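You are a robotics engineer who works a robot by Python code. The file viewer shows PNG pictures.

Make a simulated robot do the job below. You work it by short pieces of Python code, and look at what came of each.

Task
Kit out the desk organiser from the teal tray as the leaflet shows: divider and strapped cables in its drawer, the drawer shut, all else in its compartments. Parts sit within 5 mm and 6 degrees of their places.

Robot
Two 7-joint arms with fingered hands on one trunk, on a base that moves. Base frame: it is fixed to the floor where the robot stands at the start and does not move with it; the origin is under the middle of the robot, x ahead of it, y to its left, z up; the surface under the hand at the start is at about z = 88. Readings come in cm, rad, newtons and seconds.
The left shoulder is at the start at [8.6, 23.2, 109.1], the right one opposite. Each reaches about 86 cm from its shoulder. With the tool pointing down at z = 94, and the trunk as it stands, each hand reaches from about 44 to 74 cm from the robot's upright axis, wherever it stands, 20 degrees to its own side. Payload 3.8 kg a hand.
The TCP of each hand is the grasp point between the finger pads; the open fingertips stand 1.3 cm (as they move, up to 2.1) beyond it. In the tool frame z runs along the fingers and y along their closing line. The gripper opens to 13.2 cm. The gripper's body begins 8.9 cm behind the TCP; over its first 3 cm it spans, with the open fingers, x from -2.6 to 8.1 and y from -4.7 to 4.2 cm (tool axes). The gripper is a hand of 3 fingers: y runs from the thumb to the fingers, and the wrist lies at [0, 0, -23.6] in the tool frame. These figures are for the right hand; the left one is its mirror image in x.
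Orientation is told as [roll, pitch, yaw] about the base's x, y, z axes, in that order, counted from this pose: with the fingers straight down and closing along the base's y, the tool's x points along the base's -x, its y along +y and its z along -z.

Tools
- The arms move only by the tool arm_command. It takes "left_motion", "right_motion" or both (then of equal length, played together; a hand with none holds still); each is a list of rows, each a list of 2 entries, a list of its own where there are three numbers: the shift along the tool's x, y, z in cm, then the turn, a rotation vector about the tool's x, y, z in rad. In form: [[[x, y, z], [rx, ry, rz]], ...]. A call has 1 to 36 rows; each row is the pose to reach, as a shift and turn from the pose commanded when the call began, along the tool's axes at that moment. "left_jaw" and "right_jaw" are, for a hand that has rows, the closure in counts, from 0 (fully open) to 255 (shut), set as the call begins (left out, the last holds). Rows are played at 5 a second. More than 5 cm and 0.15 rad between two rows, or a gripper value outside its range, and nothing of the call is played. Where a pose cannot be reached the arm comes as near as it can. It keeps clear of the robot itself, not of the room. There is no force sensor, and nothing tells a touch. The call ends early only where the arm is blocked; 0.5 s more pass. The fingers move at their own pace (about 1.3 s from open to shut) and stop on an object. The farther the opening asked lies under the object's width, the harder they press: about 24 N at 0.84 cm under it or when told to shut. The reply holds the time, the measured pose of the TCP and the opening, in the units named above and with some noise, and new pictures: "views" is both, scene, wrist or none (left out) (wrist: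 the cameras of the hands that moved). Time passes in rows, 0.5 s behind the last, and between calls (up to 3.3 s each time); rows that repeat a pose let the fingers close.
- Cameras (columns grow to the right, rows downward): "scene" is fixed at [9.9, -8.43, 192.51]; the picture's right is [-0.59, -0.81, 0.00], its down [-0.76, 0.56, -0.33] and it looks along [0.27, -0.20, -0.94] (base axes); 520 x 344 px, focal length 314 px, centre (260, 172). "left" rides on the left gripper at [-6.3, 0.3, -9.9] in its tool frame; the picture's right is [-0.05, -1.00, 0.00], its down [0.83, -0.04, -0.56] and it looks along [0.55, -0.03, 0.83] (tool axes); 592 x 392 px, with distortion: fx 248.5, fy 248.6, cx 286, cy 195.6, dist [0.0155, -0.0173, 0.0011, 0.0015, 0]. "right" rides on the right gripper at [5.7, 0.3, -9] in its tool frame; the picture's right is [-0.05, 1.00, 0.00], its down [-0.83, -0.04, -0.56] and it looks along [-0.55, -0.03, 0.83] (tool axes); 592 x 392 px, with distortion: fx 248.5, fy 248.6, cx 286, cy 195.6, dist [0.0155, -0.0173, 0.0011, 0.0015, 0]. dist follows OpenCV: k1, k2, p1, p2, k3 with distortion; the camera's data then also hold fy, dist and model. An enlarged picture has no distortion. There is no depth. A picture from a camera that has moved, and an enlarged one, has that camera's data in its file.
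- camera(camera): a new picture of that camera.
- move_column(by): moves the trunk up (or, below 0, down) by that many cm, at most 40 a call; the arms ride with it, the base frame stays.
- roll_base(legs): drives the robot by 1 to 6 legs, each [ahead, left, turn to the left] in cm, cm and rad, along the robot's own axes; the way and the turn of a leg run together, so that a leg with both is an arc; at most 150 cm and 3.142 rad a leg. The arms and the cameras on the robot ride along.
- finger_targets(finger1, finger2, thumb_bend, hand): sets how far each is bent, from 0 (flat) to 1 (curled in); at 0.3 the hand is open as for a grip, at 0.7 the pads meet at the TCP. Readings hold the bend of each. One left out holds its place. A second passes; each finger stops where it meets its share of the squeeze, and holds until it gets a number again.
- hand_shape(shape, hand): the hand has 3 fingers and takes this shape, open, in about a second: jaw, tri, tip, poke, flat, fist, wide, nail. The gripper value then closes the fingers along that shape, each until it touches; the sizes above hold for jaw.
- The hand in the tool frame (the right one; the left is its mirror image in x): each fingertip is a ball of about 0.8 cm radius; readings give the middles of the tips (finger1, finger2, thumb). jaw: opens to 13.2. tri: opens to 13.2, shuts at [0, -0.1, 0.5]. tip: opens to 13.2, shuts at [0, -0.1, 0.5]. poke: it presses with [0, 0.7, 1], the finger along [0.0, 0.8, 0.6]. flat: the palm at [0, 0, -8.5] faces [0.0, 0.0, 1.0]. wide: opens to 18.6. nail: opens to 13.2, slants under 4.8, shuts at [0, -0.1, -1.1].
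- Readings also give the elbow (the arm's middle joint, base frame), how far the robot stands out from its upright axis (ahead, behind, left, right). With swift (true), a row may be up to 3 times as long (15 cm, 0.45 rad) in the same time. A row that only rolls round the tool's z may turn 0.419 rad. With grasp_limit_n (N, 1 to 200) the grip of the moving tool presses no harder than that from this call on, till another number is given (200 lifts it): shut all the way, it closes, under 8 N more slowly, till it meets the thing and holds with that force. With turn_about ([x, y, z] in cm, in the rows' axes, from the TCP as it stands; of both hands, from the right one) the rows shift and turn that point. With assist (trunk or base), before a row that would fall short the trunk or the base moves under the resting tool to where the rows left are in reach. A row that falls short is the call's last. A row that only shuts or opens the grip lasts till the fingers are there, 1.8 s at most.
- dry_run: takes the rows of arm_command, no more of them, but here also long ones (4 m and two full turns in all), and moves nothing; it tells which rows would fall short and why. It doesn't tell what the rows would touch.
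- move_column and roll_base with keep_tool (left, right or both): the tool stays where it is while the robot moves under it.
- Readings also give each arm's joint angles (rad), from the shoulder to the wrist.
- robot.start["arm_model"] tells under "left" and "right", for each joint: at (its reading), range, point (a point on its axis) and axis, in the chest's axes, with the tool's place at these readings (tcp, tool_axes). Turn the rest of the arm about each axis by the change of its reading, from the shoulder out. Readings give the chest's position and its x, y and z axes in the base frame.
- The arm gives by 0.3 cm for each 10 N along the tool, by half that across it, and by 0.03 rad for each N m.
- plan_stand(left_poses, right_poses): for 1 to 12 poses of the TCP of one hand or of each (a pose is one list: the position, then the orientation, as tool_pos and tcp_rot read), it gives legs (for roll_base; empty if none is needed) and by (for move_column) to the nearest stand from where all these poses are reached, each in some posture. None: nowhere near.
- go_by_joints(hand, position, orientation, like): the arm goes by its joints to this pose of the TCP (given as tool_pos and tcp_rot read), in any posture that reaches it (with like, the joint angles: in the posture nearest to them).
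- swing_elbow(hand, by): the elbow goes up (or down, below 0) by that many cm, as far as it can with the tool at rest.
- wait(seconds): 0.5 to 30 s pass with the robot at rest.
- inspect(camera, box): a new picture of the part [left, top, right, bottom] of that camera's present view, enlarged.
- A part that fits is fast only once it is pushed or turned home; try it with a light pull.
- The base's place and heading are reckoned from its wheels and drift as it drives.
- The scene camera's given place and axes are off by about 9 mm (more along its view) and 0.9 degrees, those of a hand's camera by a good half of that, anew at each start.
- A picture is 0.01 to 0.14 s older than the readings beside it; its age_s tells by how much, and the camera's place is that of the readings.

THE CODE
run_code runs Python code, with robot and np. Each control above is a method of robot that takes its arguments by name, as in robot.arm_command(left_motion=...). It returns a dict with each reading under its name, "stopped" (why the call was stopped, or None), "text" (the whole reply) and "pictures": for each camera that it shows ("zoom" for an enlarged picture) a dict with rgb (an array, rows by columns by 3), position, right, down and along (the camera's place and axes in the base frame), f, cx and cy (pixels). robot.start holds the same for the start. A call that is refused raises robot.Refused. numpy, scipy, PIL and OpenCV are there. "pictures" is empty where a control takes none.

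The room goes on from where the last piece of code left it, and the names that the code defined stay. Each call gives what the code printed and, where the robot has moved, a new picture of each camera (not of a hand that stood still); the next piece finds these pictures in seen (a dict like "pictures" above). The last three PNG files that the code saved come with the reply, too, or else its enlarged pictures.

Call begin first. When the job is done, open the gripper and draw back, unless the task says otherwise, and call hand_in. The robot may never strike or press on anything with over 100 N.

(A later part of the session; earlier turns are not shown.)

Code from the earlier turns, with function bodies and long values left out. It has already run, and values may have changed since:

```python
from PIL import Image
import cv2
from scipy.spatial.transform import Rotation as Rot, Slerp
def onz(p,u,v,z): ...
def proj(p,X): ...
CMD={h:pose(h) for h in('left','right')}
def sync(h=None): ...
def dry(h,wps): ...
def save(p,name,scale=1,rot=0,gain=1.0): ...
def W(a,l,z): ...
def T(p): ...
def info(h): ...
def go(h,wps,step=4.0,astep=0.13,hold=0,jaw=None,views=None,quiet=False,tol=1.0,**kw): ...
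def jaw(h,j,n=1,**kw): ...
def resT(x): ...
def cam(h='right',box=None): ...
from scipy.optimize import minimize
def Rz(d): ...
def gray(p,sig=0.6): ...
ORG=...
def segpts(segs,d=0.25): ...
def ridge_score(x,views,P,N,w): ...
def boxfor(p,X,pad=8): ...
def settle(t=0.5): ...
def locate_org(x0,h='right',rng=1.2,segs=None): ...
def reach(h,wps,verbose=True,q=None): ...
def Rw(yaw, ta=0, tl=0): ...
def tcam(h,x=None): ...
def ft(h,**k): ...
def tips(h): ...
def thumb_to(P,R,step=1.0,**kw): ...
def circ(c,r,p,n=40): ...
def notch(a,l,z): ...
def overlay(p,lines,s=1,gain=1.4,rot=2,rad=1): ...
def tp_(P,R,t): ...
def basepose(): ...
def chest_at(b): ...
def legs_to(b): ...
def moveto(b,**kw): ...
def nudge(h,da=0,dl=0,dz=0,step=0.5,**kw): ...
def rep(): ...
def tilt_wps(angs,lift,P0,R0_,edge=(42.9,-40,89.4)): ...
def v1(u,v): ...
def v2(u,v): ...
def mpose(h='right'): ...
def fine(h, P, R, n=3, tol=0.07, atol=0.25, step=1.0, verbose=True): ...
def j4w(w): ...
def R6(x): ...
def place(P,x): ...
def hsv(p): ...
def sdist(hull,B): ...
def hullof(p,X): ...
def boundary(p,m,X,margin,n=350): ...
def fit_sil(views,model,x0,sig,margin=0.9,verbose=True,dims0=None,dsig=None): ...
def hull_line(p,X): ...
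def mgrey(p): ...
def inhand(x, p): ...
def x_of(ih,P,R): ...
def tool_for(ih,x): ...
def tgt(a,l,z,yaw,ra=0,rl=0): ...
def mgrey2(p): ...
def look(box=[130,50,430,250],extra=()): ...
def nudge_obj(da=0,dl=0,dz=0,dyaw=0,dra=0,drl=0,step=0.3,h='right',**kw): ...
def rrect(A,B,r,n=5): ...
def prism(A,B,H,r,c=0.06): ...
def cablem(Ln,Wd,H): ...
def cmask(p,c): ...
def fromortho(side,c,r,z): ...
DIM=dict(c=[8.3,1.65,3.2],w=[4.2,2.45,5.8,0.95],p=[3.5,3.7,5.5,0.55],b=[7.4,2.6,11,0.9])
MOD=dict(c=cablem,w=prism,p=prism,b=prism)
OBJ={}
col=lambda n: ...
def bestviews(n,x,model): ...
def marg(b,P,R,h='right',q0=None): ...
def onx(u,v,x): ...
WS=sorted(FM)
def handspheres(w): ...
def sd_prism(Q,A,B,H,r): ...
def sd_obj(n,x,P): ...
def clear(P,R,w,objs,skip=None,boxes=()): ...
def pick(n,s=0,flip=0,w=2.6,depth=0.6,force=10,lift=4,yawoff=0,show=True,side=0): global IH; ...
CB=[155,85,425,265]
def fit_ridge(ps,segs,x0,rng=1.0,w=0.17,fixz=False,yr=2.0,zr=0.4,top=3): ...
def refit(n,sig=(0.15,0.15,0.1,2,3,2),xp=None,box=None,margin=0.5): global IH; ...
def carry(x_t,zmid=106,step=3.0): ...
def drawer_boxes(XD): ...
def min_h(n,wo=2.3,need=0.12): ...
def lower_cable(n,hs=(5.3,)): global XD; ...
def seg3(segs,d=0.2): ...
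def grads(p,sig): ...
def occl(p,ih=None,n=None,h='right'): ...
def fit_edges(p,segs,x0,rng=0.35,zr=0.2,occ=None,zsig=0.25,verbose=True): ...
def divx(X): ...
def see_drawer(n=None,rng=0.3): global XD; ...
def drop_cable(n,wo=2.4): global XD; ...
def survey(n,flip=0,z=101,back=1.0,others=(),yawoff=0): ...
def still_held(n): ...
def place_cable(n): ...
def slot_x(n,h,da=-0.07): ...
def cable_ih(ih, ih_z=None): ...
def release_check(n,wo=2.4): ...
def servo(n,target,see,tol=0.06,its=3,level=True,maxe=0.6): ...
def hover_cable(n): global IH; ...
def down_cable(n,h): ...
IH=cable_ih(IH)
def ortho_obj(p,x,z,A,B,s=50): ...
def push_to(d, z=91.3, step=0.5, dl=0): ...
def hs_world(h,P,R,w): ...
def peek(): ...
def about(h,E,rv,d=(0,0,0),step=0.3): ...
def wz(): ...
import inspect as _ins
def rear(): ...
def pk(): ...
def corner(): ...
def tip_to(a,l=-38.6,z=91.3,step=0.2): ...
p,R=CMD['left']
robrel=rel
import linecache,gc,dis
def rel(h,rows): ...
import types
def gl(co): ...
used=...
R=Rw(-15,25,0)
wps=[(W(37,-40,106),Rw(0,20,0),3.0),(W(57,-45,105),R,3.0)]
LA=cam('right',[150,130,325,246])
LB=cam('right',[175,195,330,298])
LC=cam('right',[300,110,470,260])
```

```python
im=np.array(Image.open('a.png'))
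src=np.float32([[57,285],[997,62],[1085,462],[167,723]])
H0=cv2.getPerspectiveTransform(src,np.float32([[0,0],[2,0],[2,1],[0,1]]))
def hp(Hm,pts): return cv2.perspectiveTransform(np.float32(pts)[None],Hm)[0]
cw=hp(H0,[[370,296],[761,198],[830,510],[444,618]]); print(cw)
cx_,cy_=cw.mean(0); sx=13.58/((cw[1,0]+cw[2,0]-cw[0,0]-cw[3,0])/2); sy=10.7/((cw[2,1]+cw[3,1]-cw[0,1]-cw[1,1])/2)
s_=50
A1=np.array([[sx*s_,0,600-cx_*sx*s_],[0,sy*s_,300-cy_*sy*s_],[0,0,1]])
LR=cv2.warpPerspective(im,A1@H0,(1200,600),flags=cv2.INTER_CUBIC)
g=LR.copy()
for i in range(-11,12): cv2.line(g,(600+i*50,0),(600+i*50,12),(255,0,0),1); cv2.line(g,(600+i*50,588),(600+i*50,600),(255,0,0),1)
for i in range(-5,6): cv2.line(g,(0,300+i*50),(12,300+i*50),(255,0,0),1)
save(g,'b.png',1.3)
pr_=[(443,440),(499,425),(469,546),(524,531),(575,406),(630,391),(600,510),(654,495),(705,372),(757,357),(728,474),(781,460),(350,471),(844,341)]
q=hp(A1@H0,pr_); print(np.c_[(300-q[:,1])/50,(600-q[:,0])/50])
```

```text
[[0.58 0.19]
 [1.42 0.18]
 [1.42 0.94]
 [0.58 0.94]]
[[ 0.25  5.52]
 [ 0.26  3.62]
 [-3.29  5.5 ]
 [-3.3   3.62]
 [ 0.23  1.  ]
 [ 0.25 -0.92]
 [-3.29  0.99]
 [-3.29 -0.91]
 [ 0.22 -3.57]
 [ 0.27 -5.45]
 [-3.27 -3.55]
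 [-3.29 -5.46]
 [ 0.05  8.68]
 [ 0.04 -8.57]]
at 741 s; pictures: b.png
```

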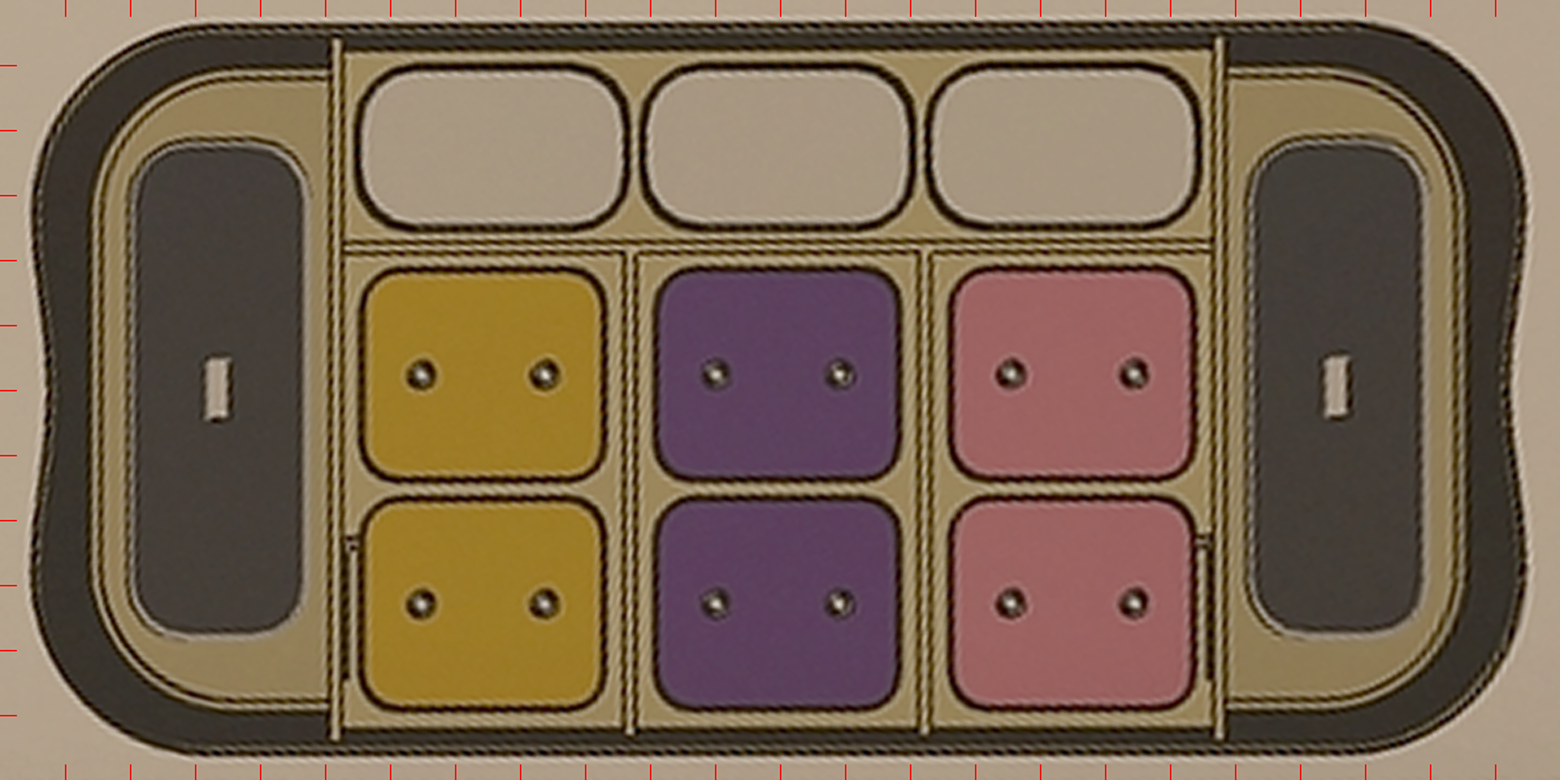

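```python
TG={'wL':(3.70,4.39),'wM':(3.70,0),'wR':(3.70,-4.39),'pLB':(0.2,4.54),'pMB':(0.2,0),'pRB':(0.2,-4.54),'pLF':(-3.32,4.54),'pMF':(-3.32,0),'pRF':(-3.32,-4.54),'bL':(0,8.6),'bR':(0,-8.6)}
print(ORG)
sync('right')
go('right',[(robrel(46,-24,108),Rw(-18),3.0)])
moveto((5,3.7,0))
info('right'); info('left')
go('right',[(W(50,-39.3,107),Rw(0),3.0)],jaw=0)
XO,Zq=locate_org([49.0,-39.2,97.8,-0.5],rng=1.5)
save(overlay(Zq,[(place(segpts(ORG)[0],XO),(255,0,0))],1,1.4,2),'a.png')
```

```text
[((-5.43, -6.5, 0), (-5.43, 6.5, 0)), ((5.43, -6.5, 0), (5.43, 6.5, 0)), ((-5.1, 6.79, 0), (5.1, 6.79, 0)), ((-5.1, -6.79, 0), (5.1, -6.79, 0)), ((2.17, -6, -1.23), (2.17, 6, -1.23)), ((-4.8, 2.265, -1.23), (1.9, 2.265, -1.23)), ((-4.8, -2.265, -1.23), (1.9, -2.265, -1.23))]
right T [ 24.5  -59.58 108.04] rpyT [  0.11  -0.29 -17.69] err [ 0.09 -0.22  0.04] w 13.17
base [5.13 3.23 0.59] None
right T [ 51.28 -20.38 108.07] rpyT [-0.17 -0.11  0.88] w 13.17 q [2.255, 1.243, -1.946, 1.752, 2.084, -1.367, -0.794] elb [ 28.68 -39.59 136.09]
left T [ 45.03  30.71 113.04] rpyT [-0.06 -0.06 18.41] w 13.17 q [1.901, 1.442, -1.288, 1.911, -1.152, 1.724, -0.335] elb [ 24.87  52.01 130.99]
right T [ 49.99 -39.32 107.01] rpyT [ 0.   -0.06 -0.15] err [-0.01 -0.02  0.01] w 13.17
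org [ 49.24 -38.95  97.86  -0.52] 0.63
at 750 s; pictures: scene, right, left, a.png
```

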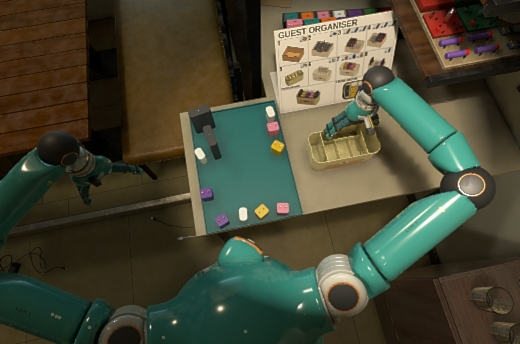

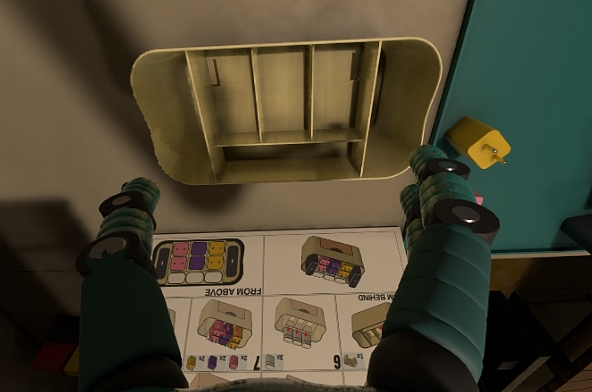

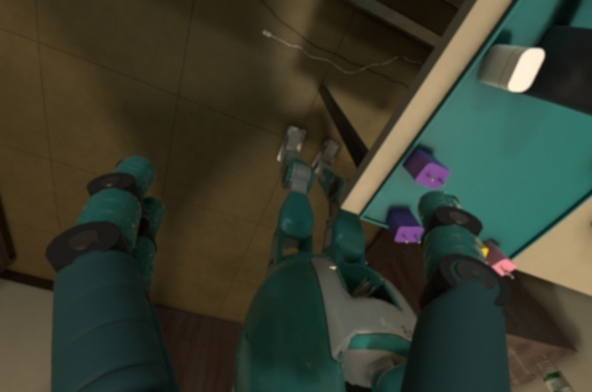

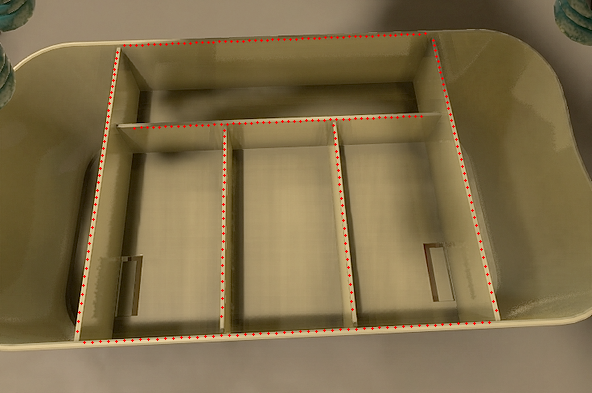

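```python
ps=seen['scene']
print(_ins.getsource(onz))
for uv,zz in (((279,113),88.5),((388,95),88.5),((276,27),114),((398,9),114)): print(uv,T(onz(ps,uv,zz)).round(1))
for n in ('wwhite1','wwhite2'):
    for fl in (0,180):
        x=OBJ[n]; R=Rw(x[3]+fl); P=place([[0,0,5.6]],x)[0]; print(n,fl,clear(P,R,4.2,OBJ,n),marg(basepose(),P,R)[0])
for k in ('wL','wM','wR'):
    for y in (-90,90):
        P=place([[*TG[k],1.7]],XO)[0]; print(k,y,marg(basepose(),P,Rw(y))[0])
DIM['w']=[4.2,2.5,5.8,0.95]
a=survey('wwhite1',z=103,back=2.0,others=('ppink1',))
```

```text
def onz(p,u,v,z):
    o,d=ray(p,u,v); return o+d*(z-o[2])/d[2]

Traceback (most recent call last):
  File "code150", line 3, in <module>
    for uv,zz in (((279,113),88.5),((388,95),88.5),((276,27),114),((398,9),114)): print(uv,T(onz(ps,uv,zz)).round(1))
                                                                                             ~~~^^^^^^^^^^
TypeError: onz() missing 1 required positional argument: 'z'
at 750 s; pictures: none, as the robot has not moved
```

```python
for uv,zz in (((279,113),88.5),((388,95),88.5),((276,27),114),((398,9),114)): print(uv,T(onz(ps,*uv,zz)).round(1))
for n in ('wwhite1','wwhite2'):
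    for fl in (0,180):
        x=OBJ[n]; R=Rw(x[3]+fl); P=place([[0,0,5.6]],x)[0]; print(n,fl,clear(P,R,4.2,OBJ,n),marg(basepose(),P,R)[0])
for k in ('wL','wM','wR'):
    for y in (-90,90):
        P=place([[*TG[k],1.7]],XO)[0]; print(k,y,marg(basepose(),P,Rw(y))[0])
DIM['w']=[4.2,2.5,5.8,0.95]
go('right',[(W(58,-16,107),Rw(2),3.0)],jaw=j4w(9))
a=survey('wwhite1',z=103,back=3.0,others=('ppink1',))
save(cam(),'a.png',2,rot=2,gain=1.3)
```

```text
(279, 113) [ 69.9 -22.1  88.5]
(388, 95) [ 69.4 -64.8  88.5]
(276, 27) [ 86.1 -23.2 114. ]
(398, 9) [ 85.6 -63.5 114. ]
wwhite1 0 (2.39, 'ppink1') 0.4377616088553289
wwhite1 180 (2.72, 'ppink1') 0.4369122424032419
wwhite2 0 (-2.31, 'bblack2') 0.4724460941016131
wwhite2 180 (-2.4, 'bblack2') 0.4749435372433628
wL -90 0.4701994530112861
wL 90 0.4035623318449244
wM -90 0.4694625371650962
wM 90 0.2772730505244412
wR -90 0.4664522474483328
wR 90 0.1456408154521487
right T [ 58.13 -16.11 106.84] rpyT [0.23 0.   1.74] err [ 0.13 -0.11 -0.16] w 8.98
fit [ 68.25 -18.4   88.3    7.03   0.     0.  ] inl 0.88 n 330
fit [ 62.48 -18.05  88.3    0.28   0.     0.  ] inl 0.68 n 368
at 754 s; pictures: scene, right, s.png, a.png
```

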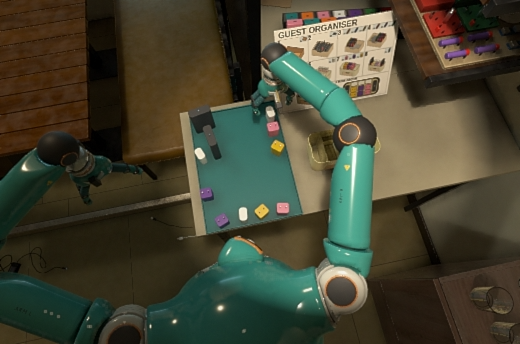

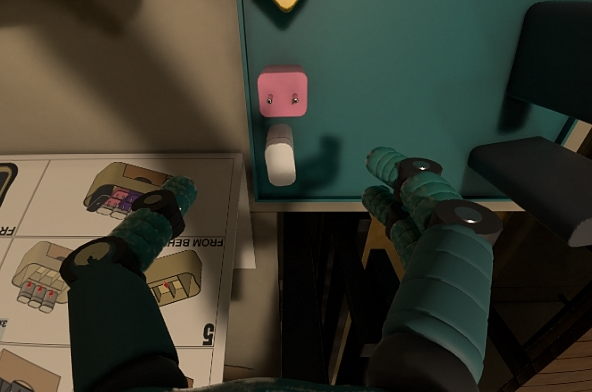

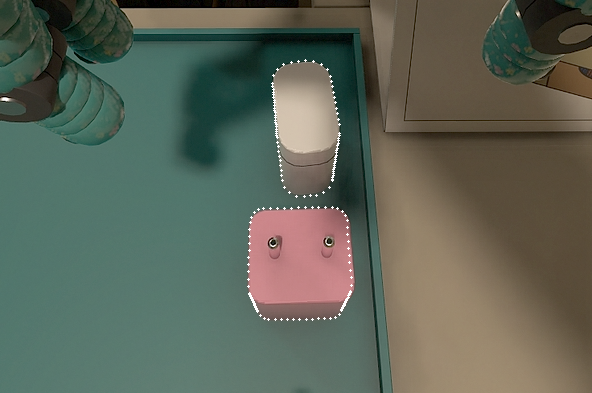

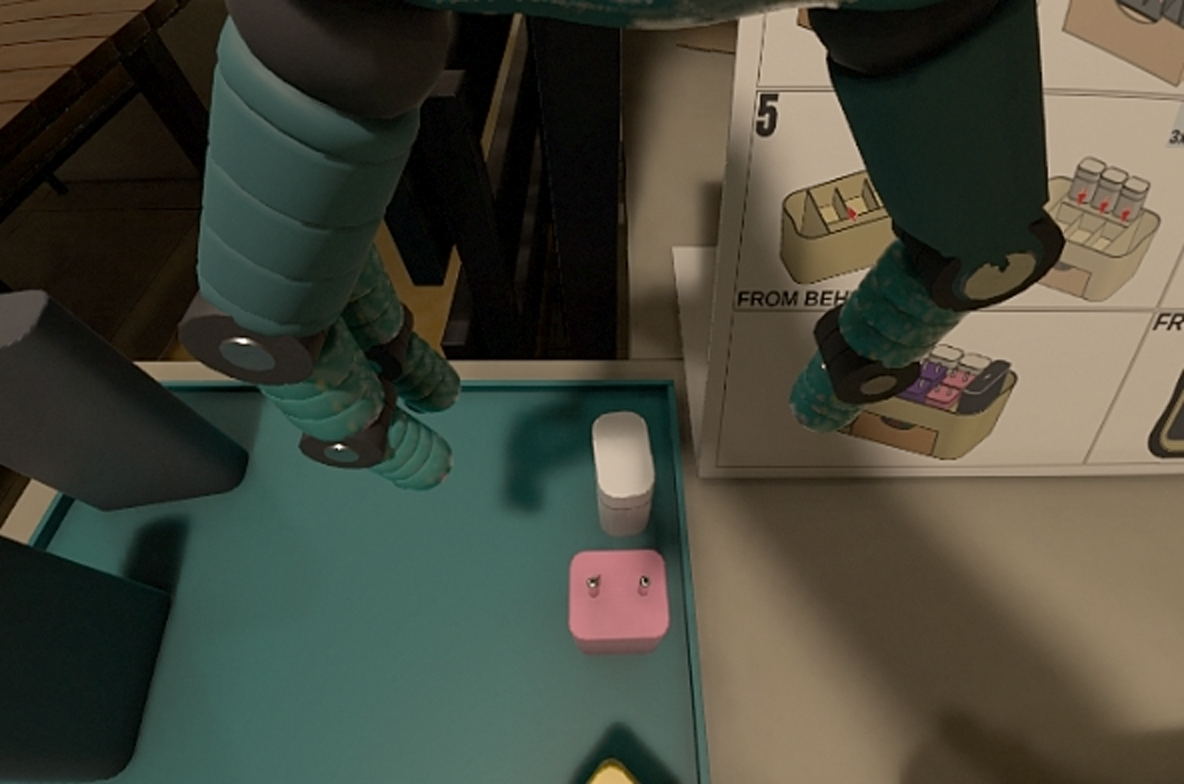

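```python
for w in (0,1.7,2.5,3.3,3.7,4.5,5.2,6,8):
    S=handspheres(w); print(w,'nail',S[0].round(2),'ball',S[1].round(2),'knuckle',S[6].round(2),'k2',S[11].round(2),'thumb',S[32].round(2),S[33].round(2),'low',(S[:,2]+S[:,3]).max().round(2))
print(WS)
```

```text
0 nail [1.2  0.47 1.03 0.38] ball [1.2  0.81 0.5  0.8 ] knuckle [ 1.2   2.4  -1.19  0.98] k2 [ 1.2   3.69 -4.31  1.1 ] thumb [ 0.   -0.53  0.95  0.38] [ 0.   -0.79  0.36  0.8 ] low 1.41
1.7 nail [1.2  1.29 1.05 0.38] ball [1.2 1.6 0.5 0.8] knuckle [ 1.2   3.1  -1.27  0.98] k2 [ 1.2   4.23 -4.41  1.1 ] thumb [ 0.   -1.45  1.02  0.38] [ 0.   -1.66  0.39  0.8 ] low 1.43
2.5 nail [1.2  1.67 1.06 0.38] ball [1.2  1.97 0.5  0.8 ] knuckle [ 1.2   3.43 -1.3   0.98] k2 [ 1.2   4.49 -4.46  1.1 ] thumb [ 0.   -1.88  1.05  0.38] [ 0.   -2.07  0.41  0.8 ] low 1.44
3.3 nail [1.2  2.09 1.08 0.38] ball [1.2  2.36 0.5  0.8 ] knuckle [ 1.2   3.74 -1.35  0.98] k2 [ 1.2   4.68 -4.52  1.1 ] thumb [ 0.   -2.31  1.07  0.38] [ 0.   -2.47  0.42  0.8 ] low 1.46
3.7 nail [1.2  2.3  1.09 0.38] ball [1.2  2.57 0.5  0.8 ] knuckle [ 1.2   3.89 -1.38  0.98] k2 [ 1.2   4.76 -4.56  1.1 ] thumb [ 0.   -2.52  1.07  0.38] [ 0.   -2.67  0.42  0.8 ] low 1.47
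4.5 nail [1.2  2.74 1.12 0.38] ball [1.2  2.98 0.51 0.8 ] knuckle [ 1.2   4.2  -1.44  0.98] k2 [ 1.2   4.9  -4.64  1.1 ] thumb [ 0.   -2.93  1.07  0.38] [ 0.   -3.07  0.41  0.8 ] low 1.5
5.2 nail [1.2  3.13 1.13 0.38] ball [1.2  3.34 0.51 0.8 ] knuckle [ 1.2   4.47 -1.49  0.98] k2 [ 1.2   5.03 -4.71  1.1 ] thumb [ 0.   -3.3   1.08  0.38] [ 0.   -3.42  0.41  0.8 ] low 1.51
6 nail [1.2  3.57 1.15 0.38] ball [1.2  3.74 0.51 0.8 ] knuckle [ 1.2   4.77 -1.55  0.98] k2 [ 1.2   5.17 -4.79  1.1 ] thumb [ 0.   -3.71  1.08  0.38] [ 0.   -3.82  0.41  0.8 ] low 1.53
8 nail [1.2  4.68 1.2  0.38] ball [1.2  4.77 0.52 0.8 ] knuckle [ 1.2   5.54 -1.69  0.98] k2 [ 1.2   5.53 -4.99  1.1 ] thumb [ 0.   -4.76  1.09  0.38] [ 0.   -4.82  0.4   0.8 ] low 1.58
[-0.3, 2.86, 8.75, 13.18]
at 754 s; pictures: none, as the robot has not moved
```

```python
OBJ['wwhite1'][3]=4.5
x3=pick('wwhite1',w=4.3,depth=0.7,force=10,lift=4)
save(cam('right',CB),'b.png',2,rot=2,gain=1.3)
```

```text
clear (2.08, 'ppink1') fine [ 68.17 -18.49  96.92] res [ 0.08  0.09 -0.07] [-0.13  0.07  0.25] it 2
fit [ 68.35 -18.46  88.3    6.02   0.     0.  ] inl 0.84 n 498
w 1.97 [[1.2, 1.8, 0.57], [-1.14, 1.82, 0.51], [0.05, -2.03, 0.42]]
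fit [ 68.24 -18.6   92.39   6.38   1.05  -1.19] inl 0.84 n 552
pred [ 68.3  -18.55  92.38   5.94  -0.03   0.03] w 1.97
IH [-0.07 -0.07  5.53]
at 766 s; pictures: scene, right, a.png, b.png
```

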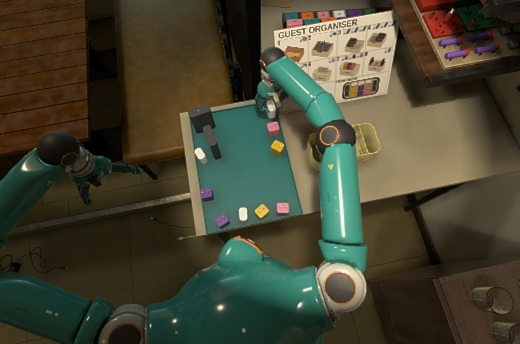

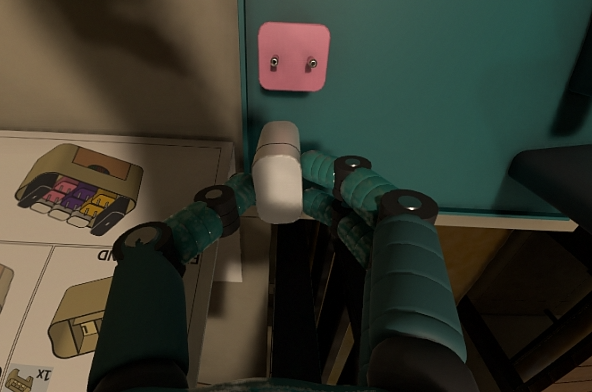

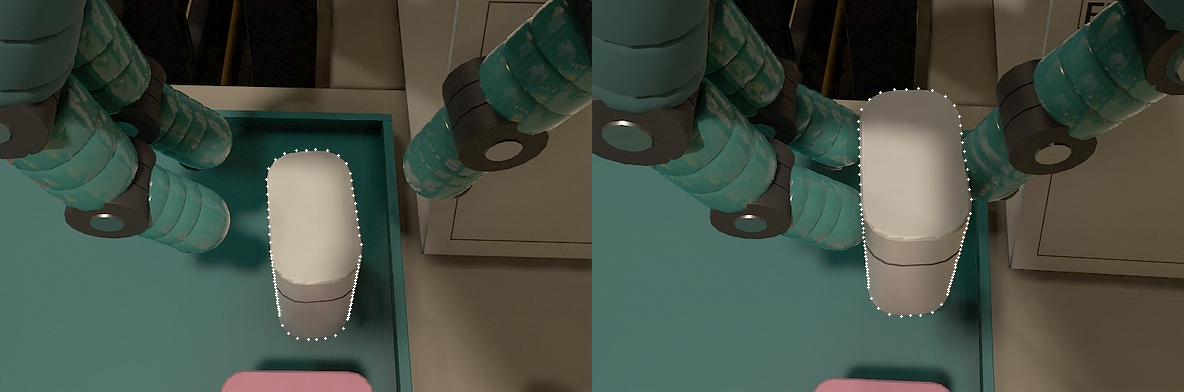

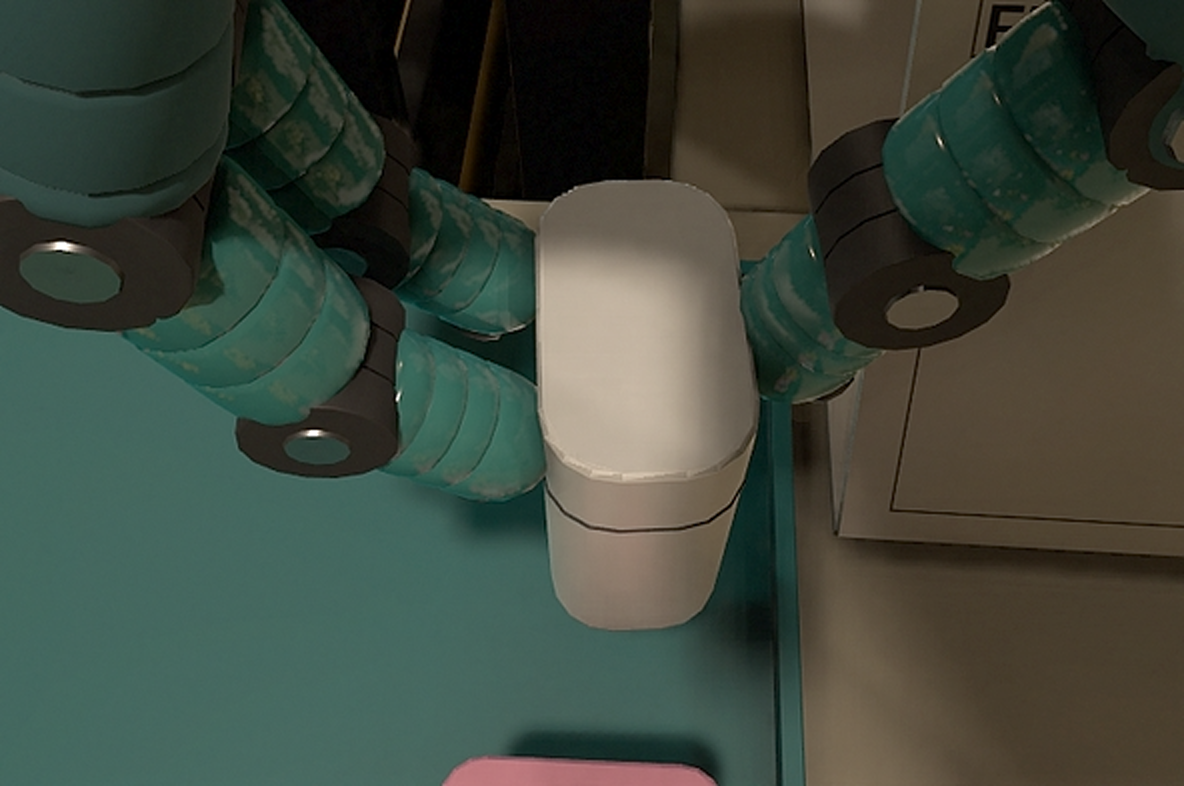

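```python
PLACED={}
FLOOR={'w':-3.85,'p':-3.85,'b':-9.25}
def orgx(a,l,h,k,yaw=0):
    c=T(place([[a,l,FLOOR[k]+h]],XO)[0]); return np.r_[c,XO[3]+yaw,0,0]
def inorg(x,k):
    d=Rz(XO[3]).T@(np.array(x[:3])-XO[:3]); return np.r_[d[:2],d[2]-FLOOR[k],x[3]-XO[3],x[4:6]]
def org_occ(p,n=None):
    m=occl(p,IH if n else None,n)
    for k,v in PLACED.items():
        d=list(DIM[k[0]]); X=place(prism(*d),orgx(v[0],v[1],0,k[0],v[2]))
        if k[0]=='p': X=np.vstack([X,place([[0,s*1.15,d[2]+1.9] for s in(-1,1)],orgx(v[0],v[1],0,'p',v[2]))])
        if (((X-p['position'])@p['along'])>1).all():
            mm=np.zeros_like(m); cv2.fillConvexPoly(mm,np.round(hullof(p,X)).astype(np.int32),1); m|=cv2.dilate(mm,np.ones((5,5),np.uint8))
    return m
def fit_org(p,x0,occ,rng=0.4,zsig=0.12,w=0.16,verbose=True):
    P,N=segpts(ORG); x0=np.array(x0[:4],float); X=place(P,x0); uv=proj(p,X); H,Wd=p['rgb'].shape[:2]
    ok=(uv[:,0]>8)&(uv[:,0]<Wd-8)&(uv[:,1]>8)&(uv[:,1]<H-8)&(((X-p['position'])@p['along'])>2); iu=np.clip(uv.astype(int),0,[Wd-1,H-1]); ok&=occ[iu[:,1],iu[:,0]]==0
    P,N=P[ok],N[ok]; c=place(P,x0).mean(0); pc=p['f']/np.linalg.norm(c-p['position']); view=T(c-p['position']); view/=view[2]
    V1=[(p,gray(p,max(0.6,0.06*pc)))]; V2=[(p,gray(p,max(0.5,0.03*pc)))]
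    B=np.diag([1.,1,0,6]); B[2,:3]=view*2
    def sc(d,V,w_): x=x0+d@B; return ridge_score(x,V,P,N,w_)-0.006*((x[2]-x0[2])/zsig)**2-0.004*((x[3]-x0[3])/0.7)**2
    ds=np.arange(-rng,rng+.01,0.08); cand=sorted([(sc(np.array([a,l,0,0]),V1,w*1.3),a,l) for a in ds for l in ds],reverse=True); st=[]
    for s_,a,l in cand:
        if all(max(abs(a-e[0]),abs(l-e[1]))>0.12 for e in st): st.append(np.array([a,l,0,0]))
        if len(st)==3: break
    out=[]
    for d in st:
        for V,w_ in((V1,w*1.3),(V2,w)):
            o=minimize(lambda d:-sc(d,V,w_),d,method='Nelder-Mead',options=dict(initial_simplex=d+np.vstack([np.zeros(4),np.eye(4)*0.05]),xatol=0.004,fatol=1e-4)); d=o.x
        out.append((x0+d@B,-o.fun))
    x,s_=max(out,key=lambda t:t[1]); p['vis']=P
    if verbose: print('org',x,'%.2f'%s_,'n',len(P),'(along a: %d)'%(np.abs(N[:,1])>0.5).sum())
    return x
OB=[60,0,532,313]
def see_org(n=None,rng=0.35,verbose=True):
    global XO
    p=cam(); X=place(segpts(ORG)[0],XO); uv=proj(p,X); ok=(uv[:,0]>0)&(uv[:,0]<592)&(uv[:,1]>0)&(uv[:,1]<392)
    D=cam('right',boxfor(p,X[ok],14)); XO=fit_org(D,XO,org_occ(D,n),rng,verbose=verbose); return D
def show_org(D,n=None,name='a.png',s=2,rot=0):
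    L_=[(place(D['vis'],XO),(255,0,0))]
    if n: L_.append((hull_line(D,place(MOD[n[0]](*DIM[n[0]]),x_of(IH,D['tp'],D['tR']))),(0,255,255)))
    im=overlay(D,L_,s,1.4,rot)
    if name: save(im,name)
    return im
n='wwhite1'; OBJ.pop(n)
TG['wR']=(3.70,-4.46); TG['wM']=(3.70,-0.12); TG['wL']=(3.70,4.33)
nudge('right',0,0,3,step=1.5,quiet=True)
carry(orgx(*TG['wR'],5.2,'w',-90),zmid=107)
settle(); D=see_org(n,0.6); still_held(n)
print(inorg(x_of(IH,D['tp'],D['tR']),'w')); show_org(D,n)
```

```text
org [ 49.23 -38.96  97.91  -0.78] 0.86 n 180 (along a: 70)
held 0.94 [ 0.04 -0.07 -0.1   0.36 -0.25 -0.56] w 1.97
[  3.73  -4.29   5.12 -89.77   0.21  -0.14]
at 771 s; pictures: scene, right, a.png
```

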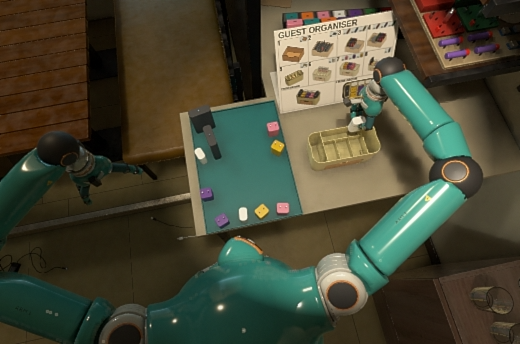

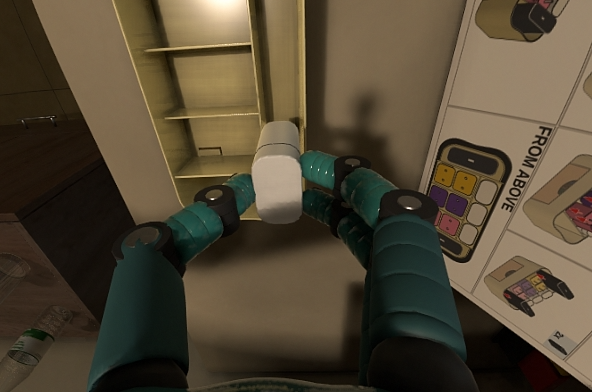

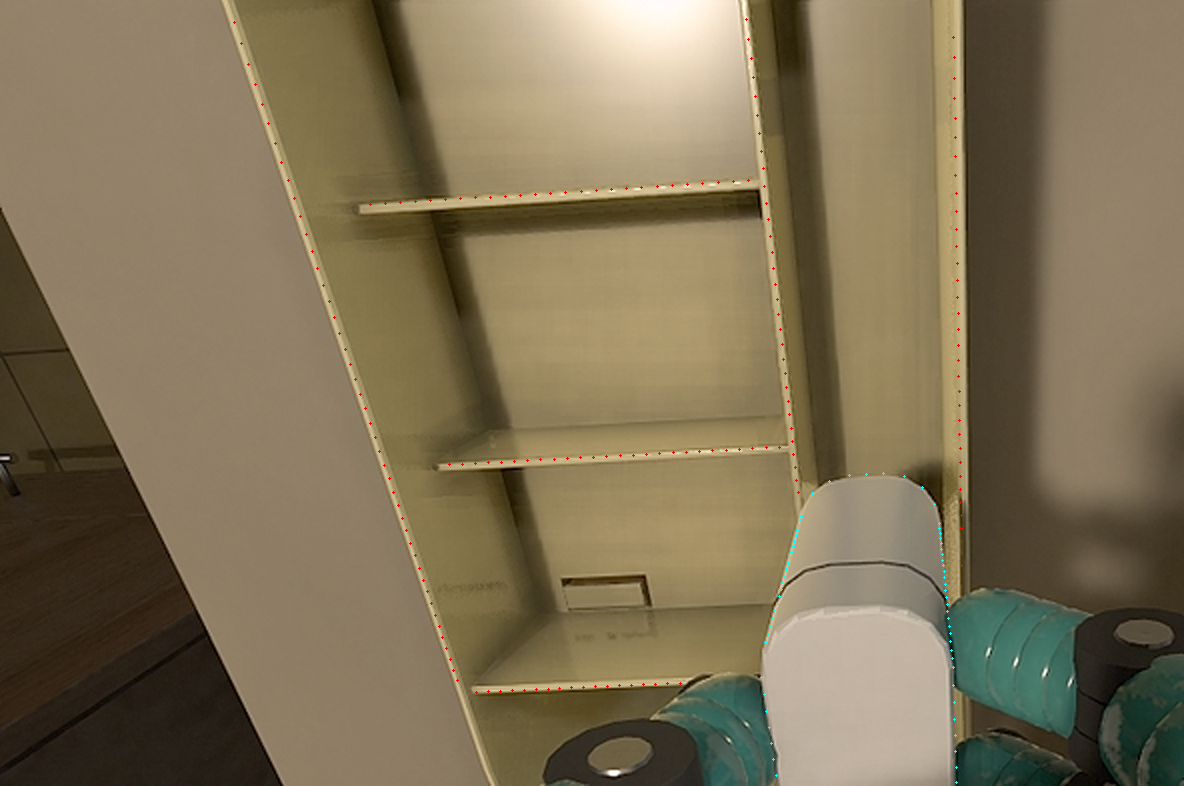

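```python
def align(n,key,yaw,h,its=3,tol=0.06,maxe=0.6,rng=0.25):
    k=n[0]; X0=XO.copy()
    for i in range(its):
        settle(); D=see_org(n,rng,False); xo=x_of(IH,D['tp'],D['tR']); e=orgx(*TG[key],h,k,yaw)-xo; e[3]=(e[3]+180)%360-180
        if np.abs(e[:2]).max()>maxe or np.abs(XO-X0)[:2].max()>0.3: print('align',e,XO-X0); show_org(D,n); raise RuntimeError('target off')
        if (np.abs(e[:2]).max()<tol and abs(e[3])<0.8 and abs(e[2])<0.2 and np.abs(e[4:]).max()<0.8) or i==its-1: break
        nudge_obj(e[0]*0.9,e[1]*0.9,e[2],e[3]*0.8,e[4]*0.7,e[5]*0.7,step=0.6)
    print('h %.1f it %d'%(h,i),'at',inorg(xo,k),'XO',XO); return D
def lower(n,dz,step=0.5):
    X0=XO.copy(); nudge_obj(0,0,-dz,step=step); settle(); D=see_org(n,0.25,False)
    print('lowered to',inorg(x_of(IH,D['tp'],D['tR']),n[0]),'org moved',XO-X0); return D
refit(n,sig=(0.1,0.1,0.02,1.5,1.5,1.5)); print(IH[0])
D=align(n,'wR',-90,4.4)
D=lower(n,1.4); still_held(n)
D=align(n,'wR',-90,3.0,its=2)
D=lower(n,1.2); still_held(n)
show_org(D,n)
```

```text
fit [ 52.94 -43.37  99.14 -90.11  -0.49  -0.66] inl 0.79 n 568
[-0.13 -0.03  5.56]
h 4.4 it 2 at [  3.67  -4.49   4.37 -90.15   0.07   0.09] XO [ 49.24 -39.01  97.97  -0.68]
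lowered to [  3.64  -4.52   3.   -89.96   0.02   0.1 ] org moved [-0.09  0.03  0.01 -0.2 ]
held 0.92 [-0.   -0.15 -0.04 -0.19 -2.09  0.07] w 1.97
h 3.0 it 1 at [  3.65  -4.44   2.98 -90.06   0.13   0.11] XO [ 49.19 -39.    97.97  -0.79]
lowered to [  3.76  -4.41   1.83 -90.02   0.1    0.1 ] org moved [ 0.04  0.08 -0.01 -0.06]
held 0.86 [-0.08  0.08 -0.04 -0.23  0.88  0.88] w 1.97
at 779 s; pictures: scene, right, a.png
```

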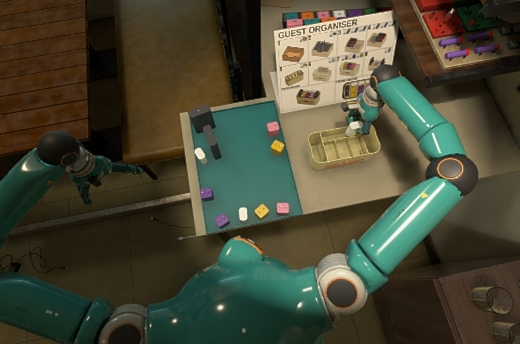

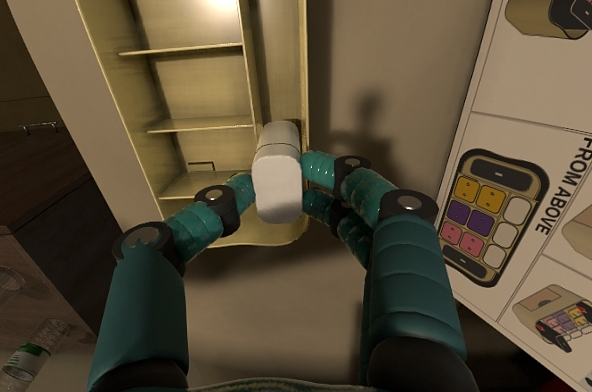

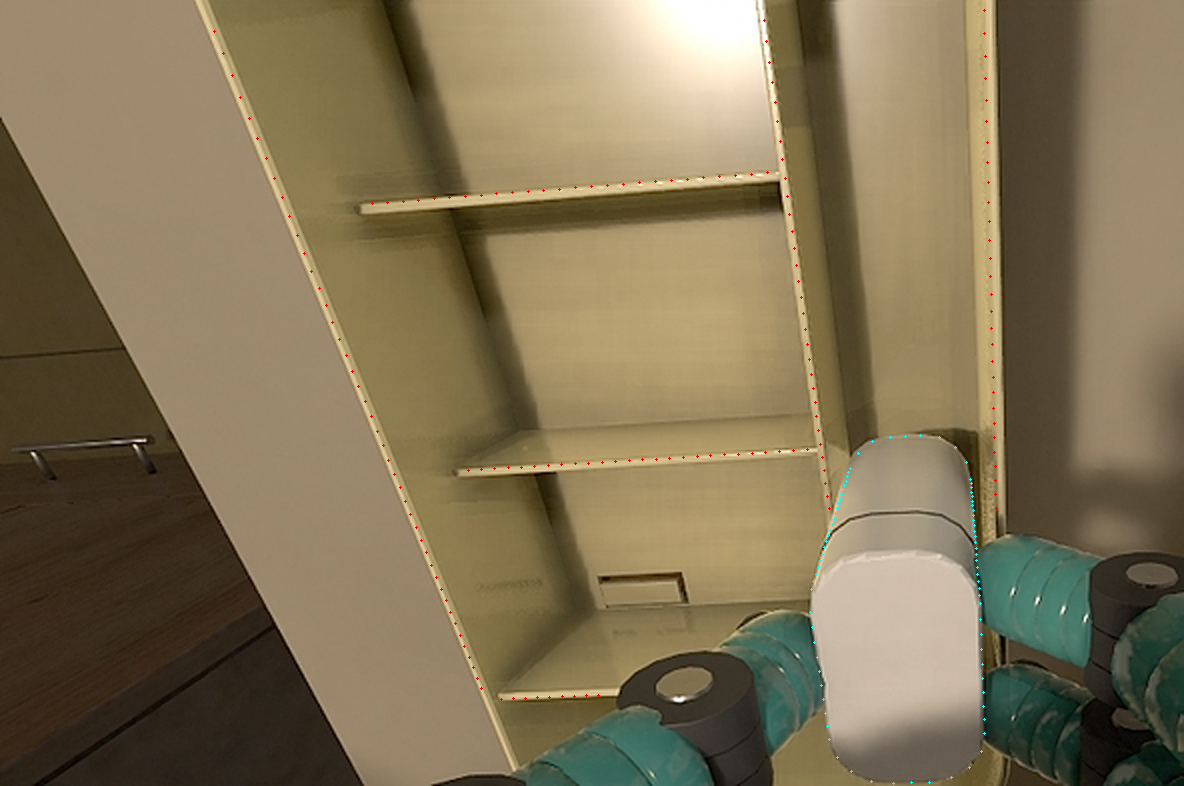

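```python
def release(n,wo,lift=3.0):
    jaw('right',j4w(wo),3,quiet=True); nudge('right',0,0,lift,step=0.7,quiet=True)
D=lower(n,1.2); 
xo=inorg(x_of(IH,D['tp'],D['tR']),'w')
D=lower(n,xo[2]-0.05,0.25); still_held(n)
im1=show_org(D,n,None,1)
release(n,3.3)
PLACED[n]=(*TG['wR'],-90)
nudge('right',0,-2,1,step=2,quiet=True,jaw=j4w(10)); settle()
D=see_org(None,0.25)
def measure(D,n,sig=(0.3,0.3,0.05,3,0,0),margin=0.5):
    k=n[0]; v=PLACED[n]; x=fit_sil([(D,cmask(D,col(n)))],MOD[k](*DIM[k]),orgx(v[0],v[1],0,k,v[2]),sig,margin=margin,verbose=False); r_=inorg(x,k); print(n,'stands at',r_); return x,r_
p=cam(); D2=cam('right',boxfor(p,place(prism(*DIM['w']),orgx(*TG['wR'],0,'w',-90)),40))
x,r_=measure(D2,n)
save(np.hstack([im1,overlay(D2,[(hull_line(D2,place(prism(*DIM['w']),x)),(0,255,255)),(place(segpts(ORG)[0],XO),(255,0,0))],1,1.4,0)]),'a.png',1.2)
```

```text
lowered to [  3.73  -4.43   0.55 -90.22   0.09   0.13] org moved [-0.07 -0.04  0.07  0.2 ]
lowered to [  3.74  -4.45   0.09 -90.24   0.03   0.14] org moved [-0.02 -0.11  0.05  0.04]
held 0.80 [-0.12  0.09 -0.02 -0.39  1.18  1.04] w 1.98
org [ 49.17 -39.08  97.95  -0.79] 0.87 n 173 (along a: 81)
wwhite1 stands at [  3.72  -4.33  -0.24 -91.09   0.     0.  ]
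at 786 s; pictures: scene, right, a.png
```

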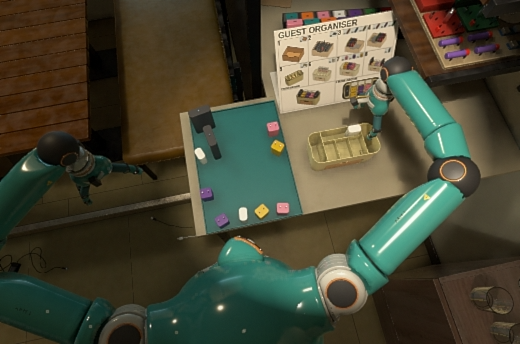

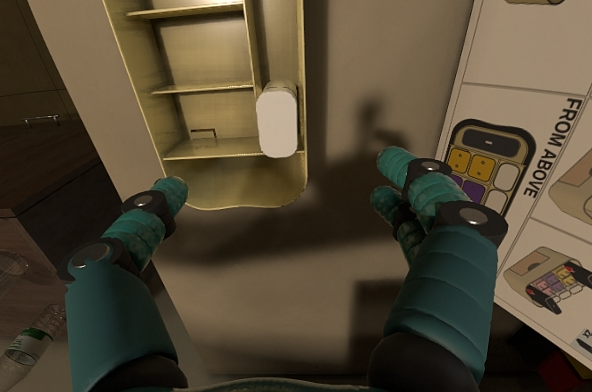

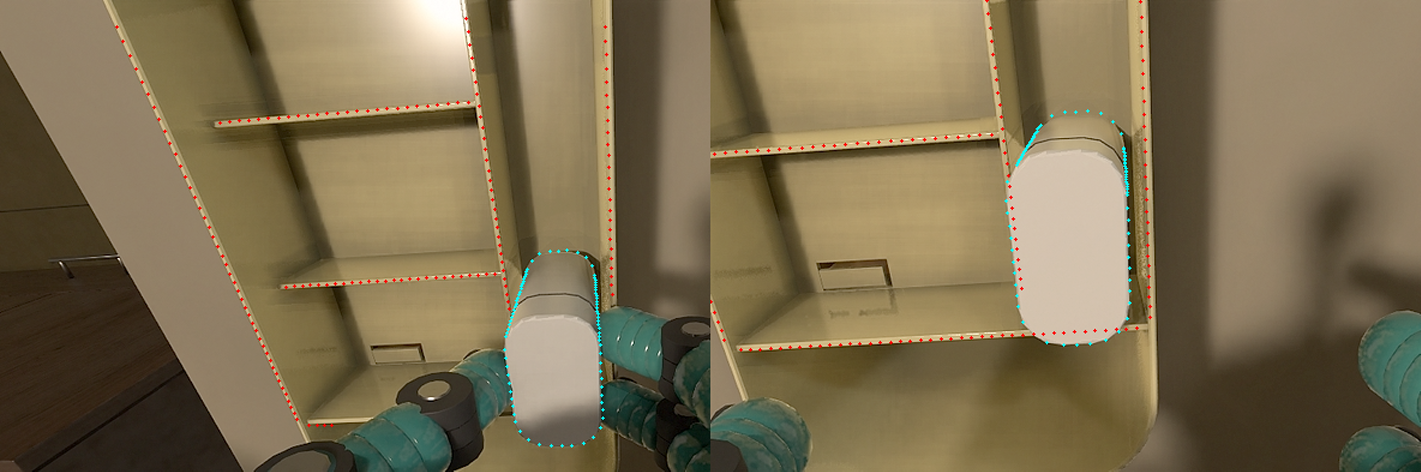

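```python
b=basepose()
for nn,off in (('wwhite2',-90),('wwhite2',90),('wwhite3',0),('wwhite3',180)):
    x=OBJ[nn]; R=Rw(x[3]+off); P=place([[0,0,5.6]],x)[0]; print(nn,off,clear(P,R,5.8 if nn=='wwhite2' else 4.2,OBJ,nn),marg(b,P,R)[0])
go('right',[(W(52,-36,108),Rw(-90),3.0),(W(52,-10,108),Rw(-75),4.0)],quiet=True)
a=survey('wwhite2',z=105,back=2.0,others=('bblack2',),yawoff=-90)
save(cam(),'a.png',2,gain=1.3)
```

```text
wwhite2 -90 (2.02, 'bblack2') 0.4711393065120495
wwhite2 90 (1.88, 'bblack2') 0.4692998818730283
wwhite3 0 (0.01, 'pyellow2') 0.21420881432419892
wwhite3 180 (0.09, 'pyellow2') 0.2146520685990434
fit [57.64  8.86 88.3  20.37  0.    0.  ] inl 0.65 n 305
fit [60.44  3.33 88.3   8.51  0.    0.  ] inl 0.50 n 166
at 792 s; pictures: scene, right, s.png, a.png
```

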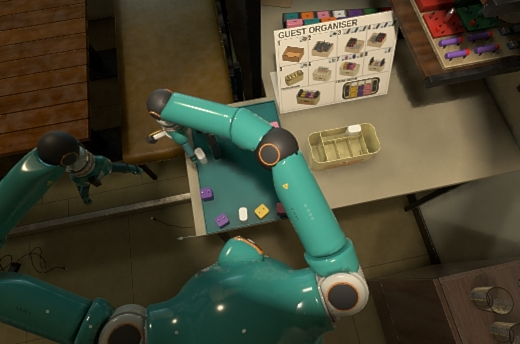

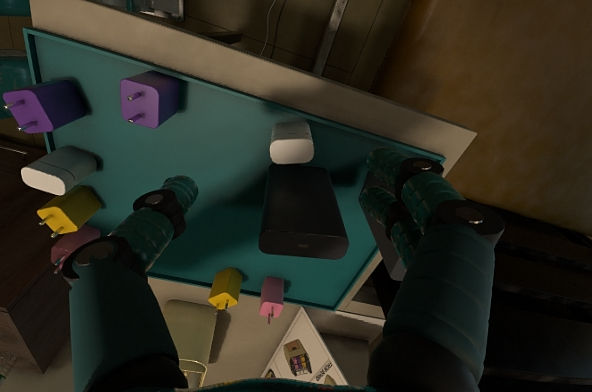

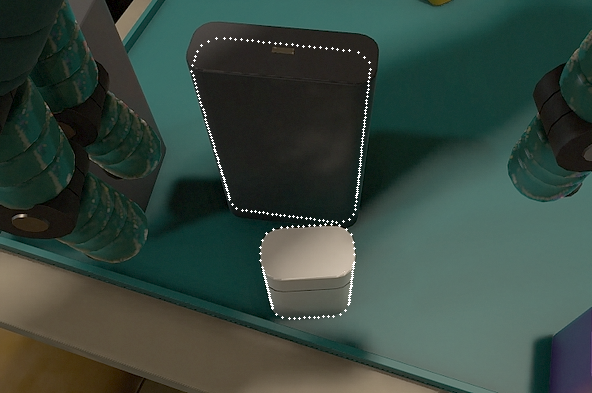

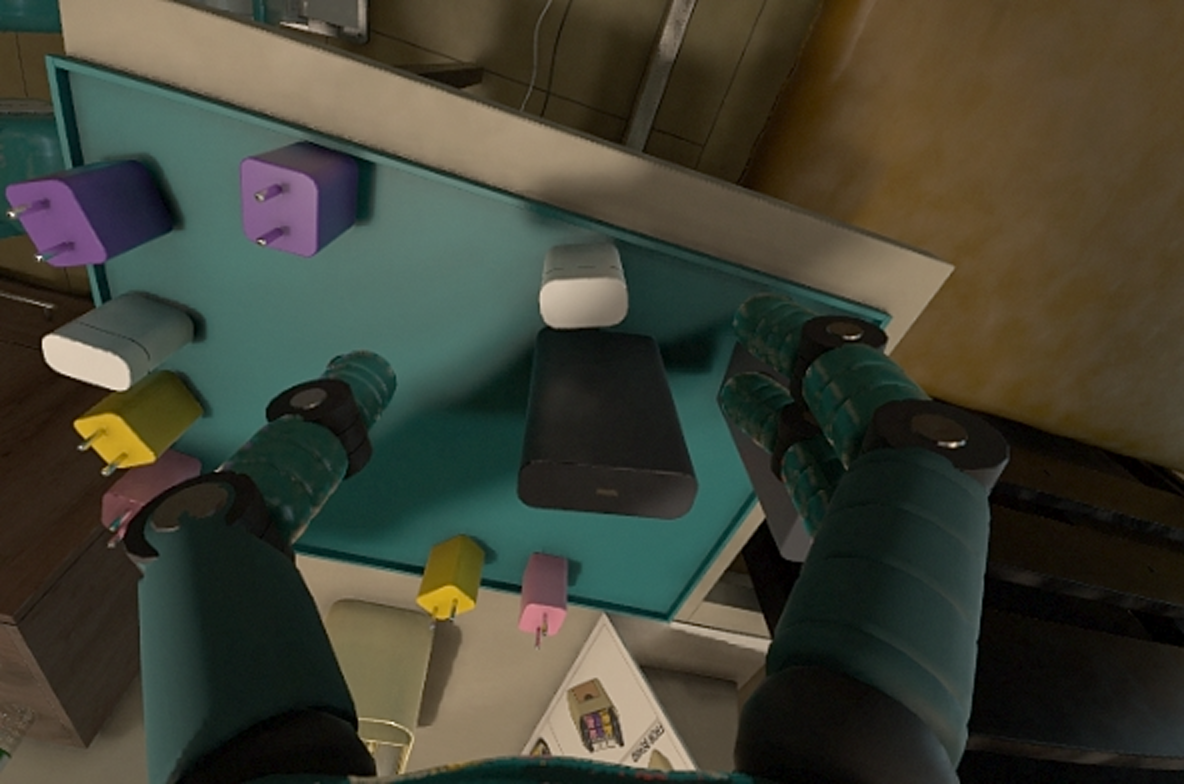

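```python
m=cmask(a,'black'); Hh=hsv(a)
m2=((Hh[...,1]<0.5)|(Hh[...,0]<120))&(Hh[...,2]<0.25)
x=np.r_[60.3,4.0,88.3,9]
for mg in (1.2,0.6):
    xx=fit_sil([(a,m2)],prism,x[:4],[0.7,0.7,0,3,0,0],margin=mg,dims0=[7.6,2.8,12.0 if mg>1 else xx[8],1.0],dsig=[0.05,0.05,1.0,0.0]); x=xx
Ba=a
save(np.hstack([overlay(a,[(hull_line(a,place(prism(*xx[6:]),xx[:6])),(255,255,255))],1,1.8,0),np.dstack([m2*255]*3).astype(np.uint8)]),'a.png',1.2)
```

```text
fit [60.24  3.57 88.3   9.54  0.    0.    7.87  2.96 12.42  1.  ] inl 0.57 n 647
fit [60.24  3.57 88.3   9.53  0.    0.    7.87  2.96 12.42  1.  ] inl 0.63 n 583
at 792 s; pictures: a.png
```

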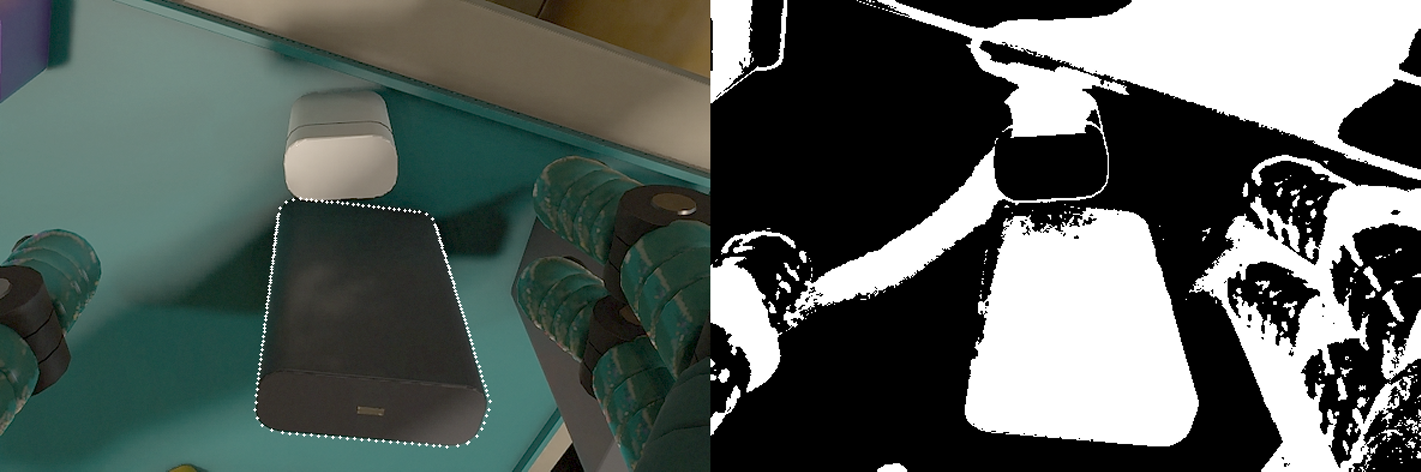

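```python
DIM['b']=[7.75,2.85,12.3,1.0]; OBJ['bblack2']=np.array([60.24,3.6,88.3,9.5])
n='wwhite2'
x3=pick(n,w=6.0,depth=0.7,force=10,lift=4,yawoff=-90)
save(cam('right',CB),'b.png',2,rot=2,gain=1.3)
```

```text
clear (2.71, 'bblack2') fine [57.63  8.81 96.84] res [0.01 0.05 0.01] [-0.11  0.03 -0.21] it 2
fit [57.53  8.92 88.3  20.49  0.    0.  ] inl 0.45 n 506
w 3.41 [[1.15, 2.61, 0.48], [-1.15, 2.6, 0.51], [0.01, -2.51, 0.35]]
fit [57.79  8.82 92.15 20.61 -0.76 -0.82] inl 0.62 n 589
pred [57.57  8.99 92.27 20.46  0.1  -0.05] w 3.41
IH [-0.15  0.17  5.81]
at 802 s; pictures: scene, right, a.png, b.png
```

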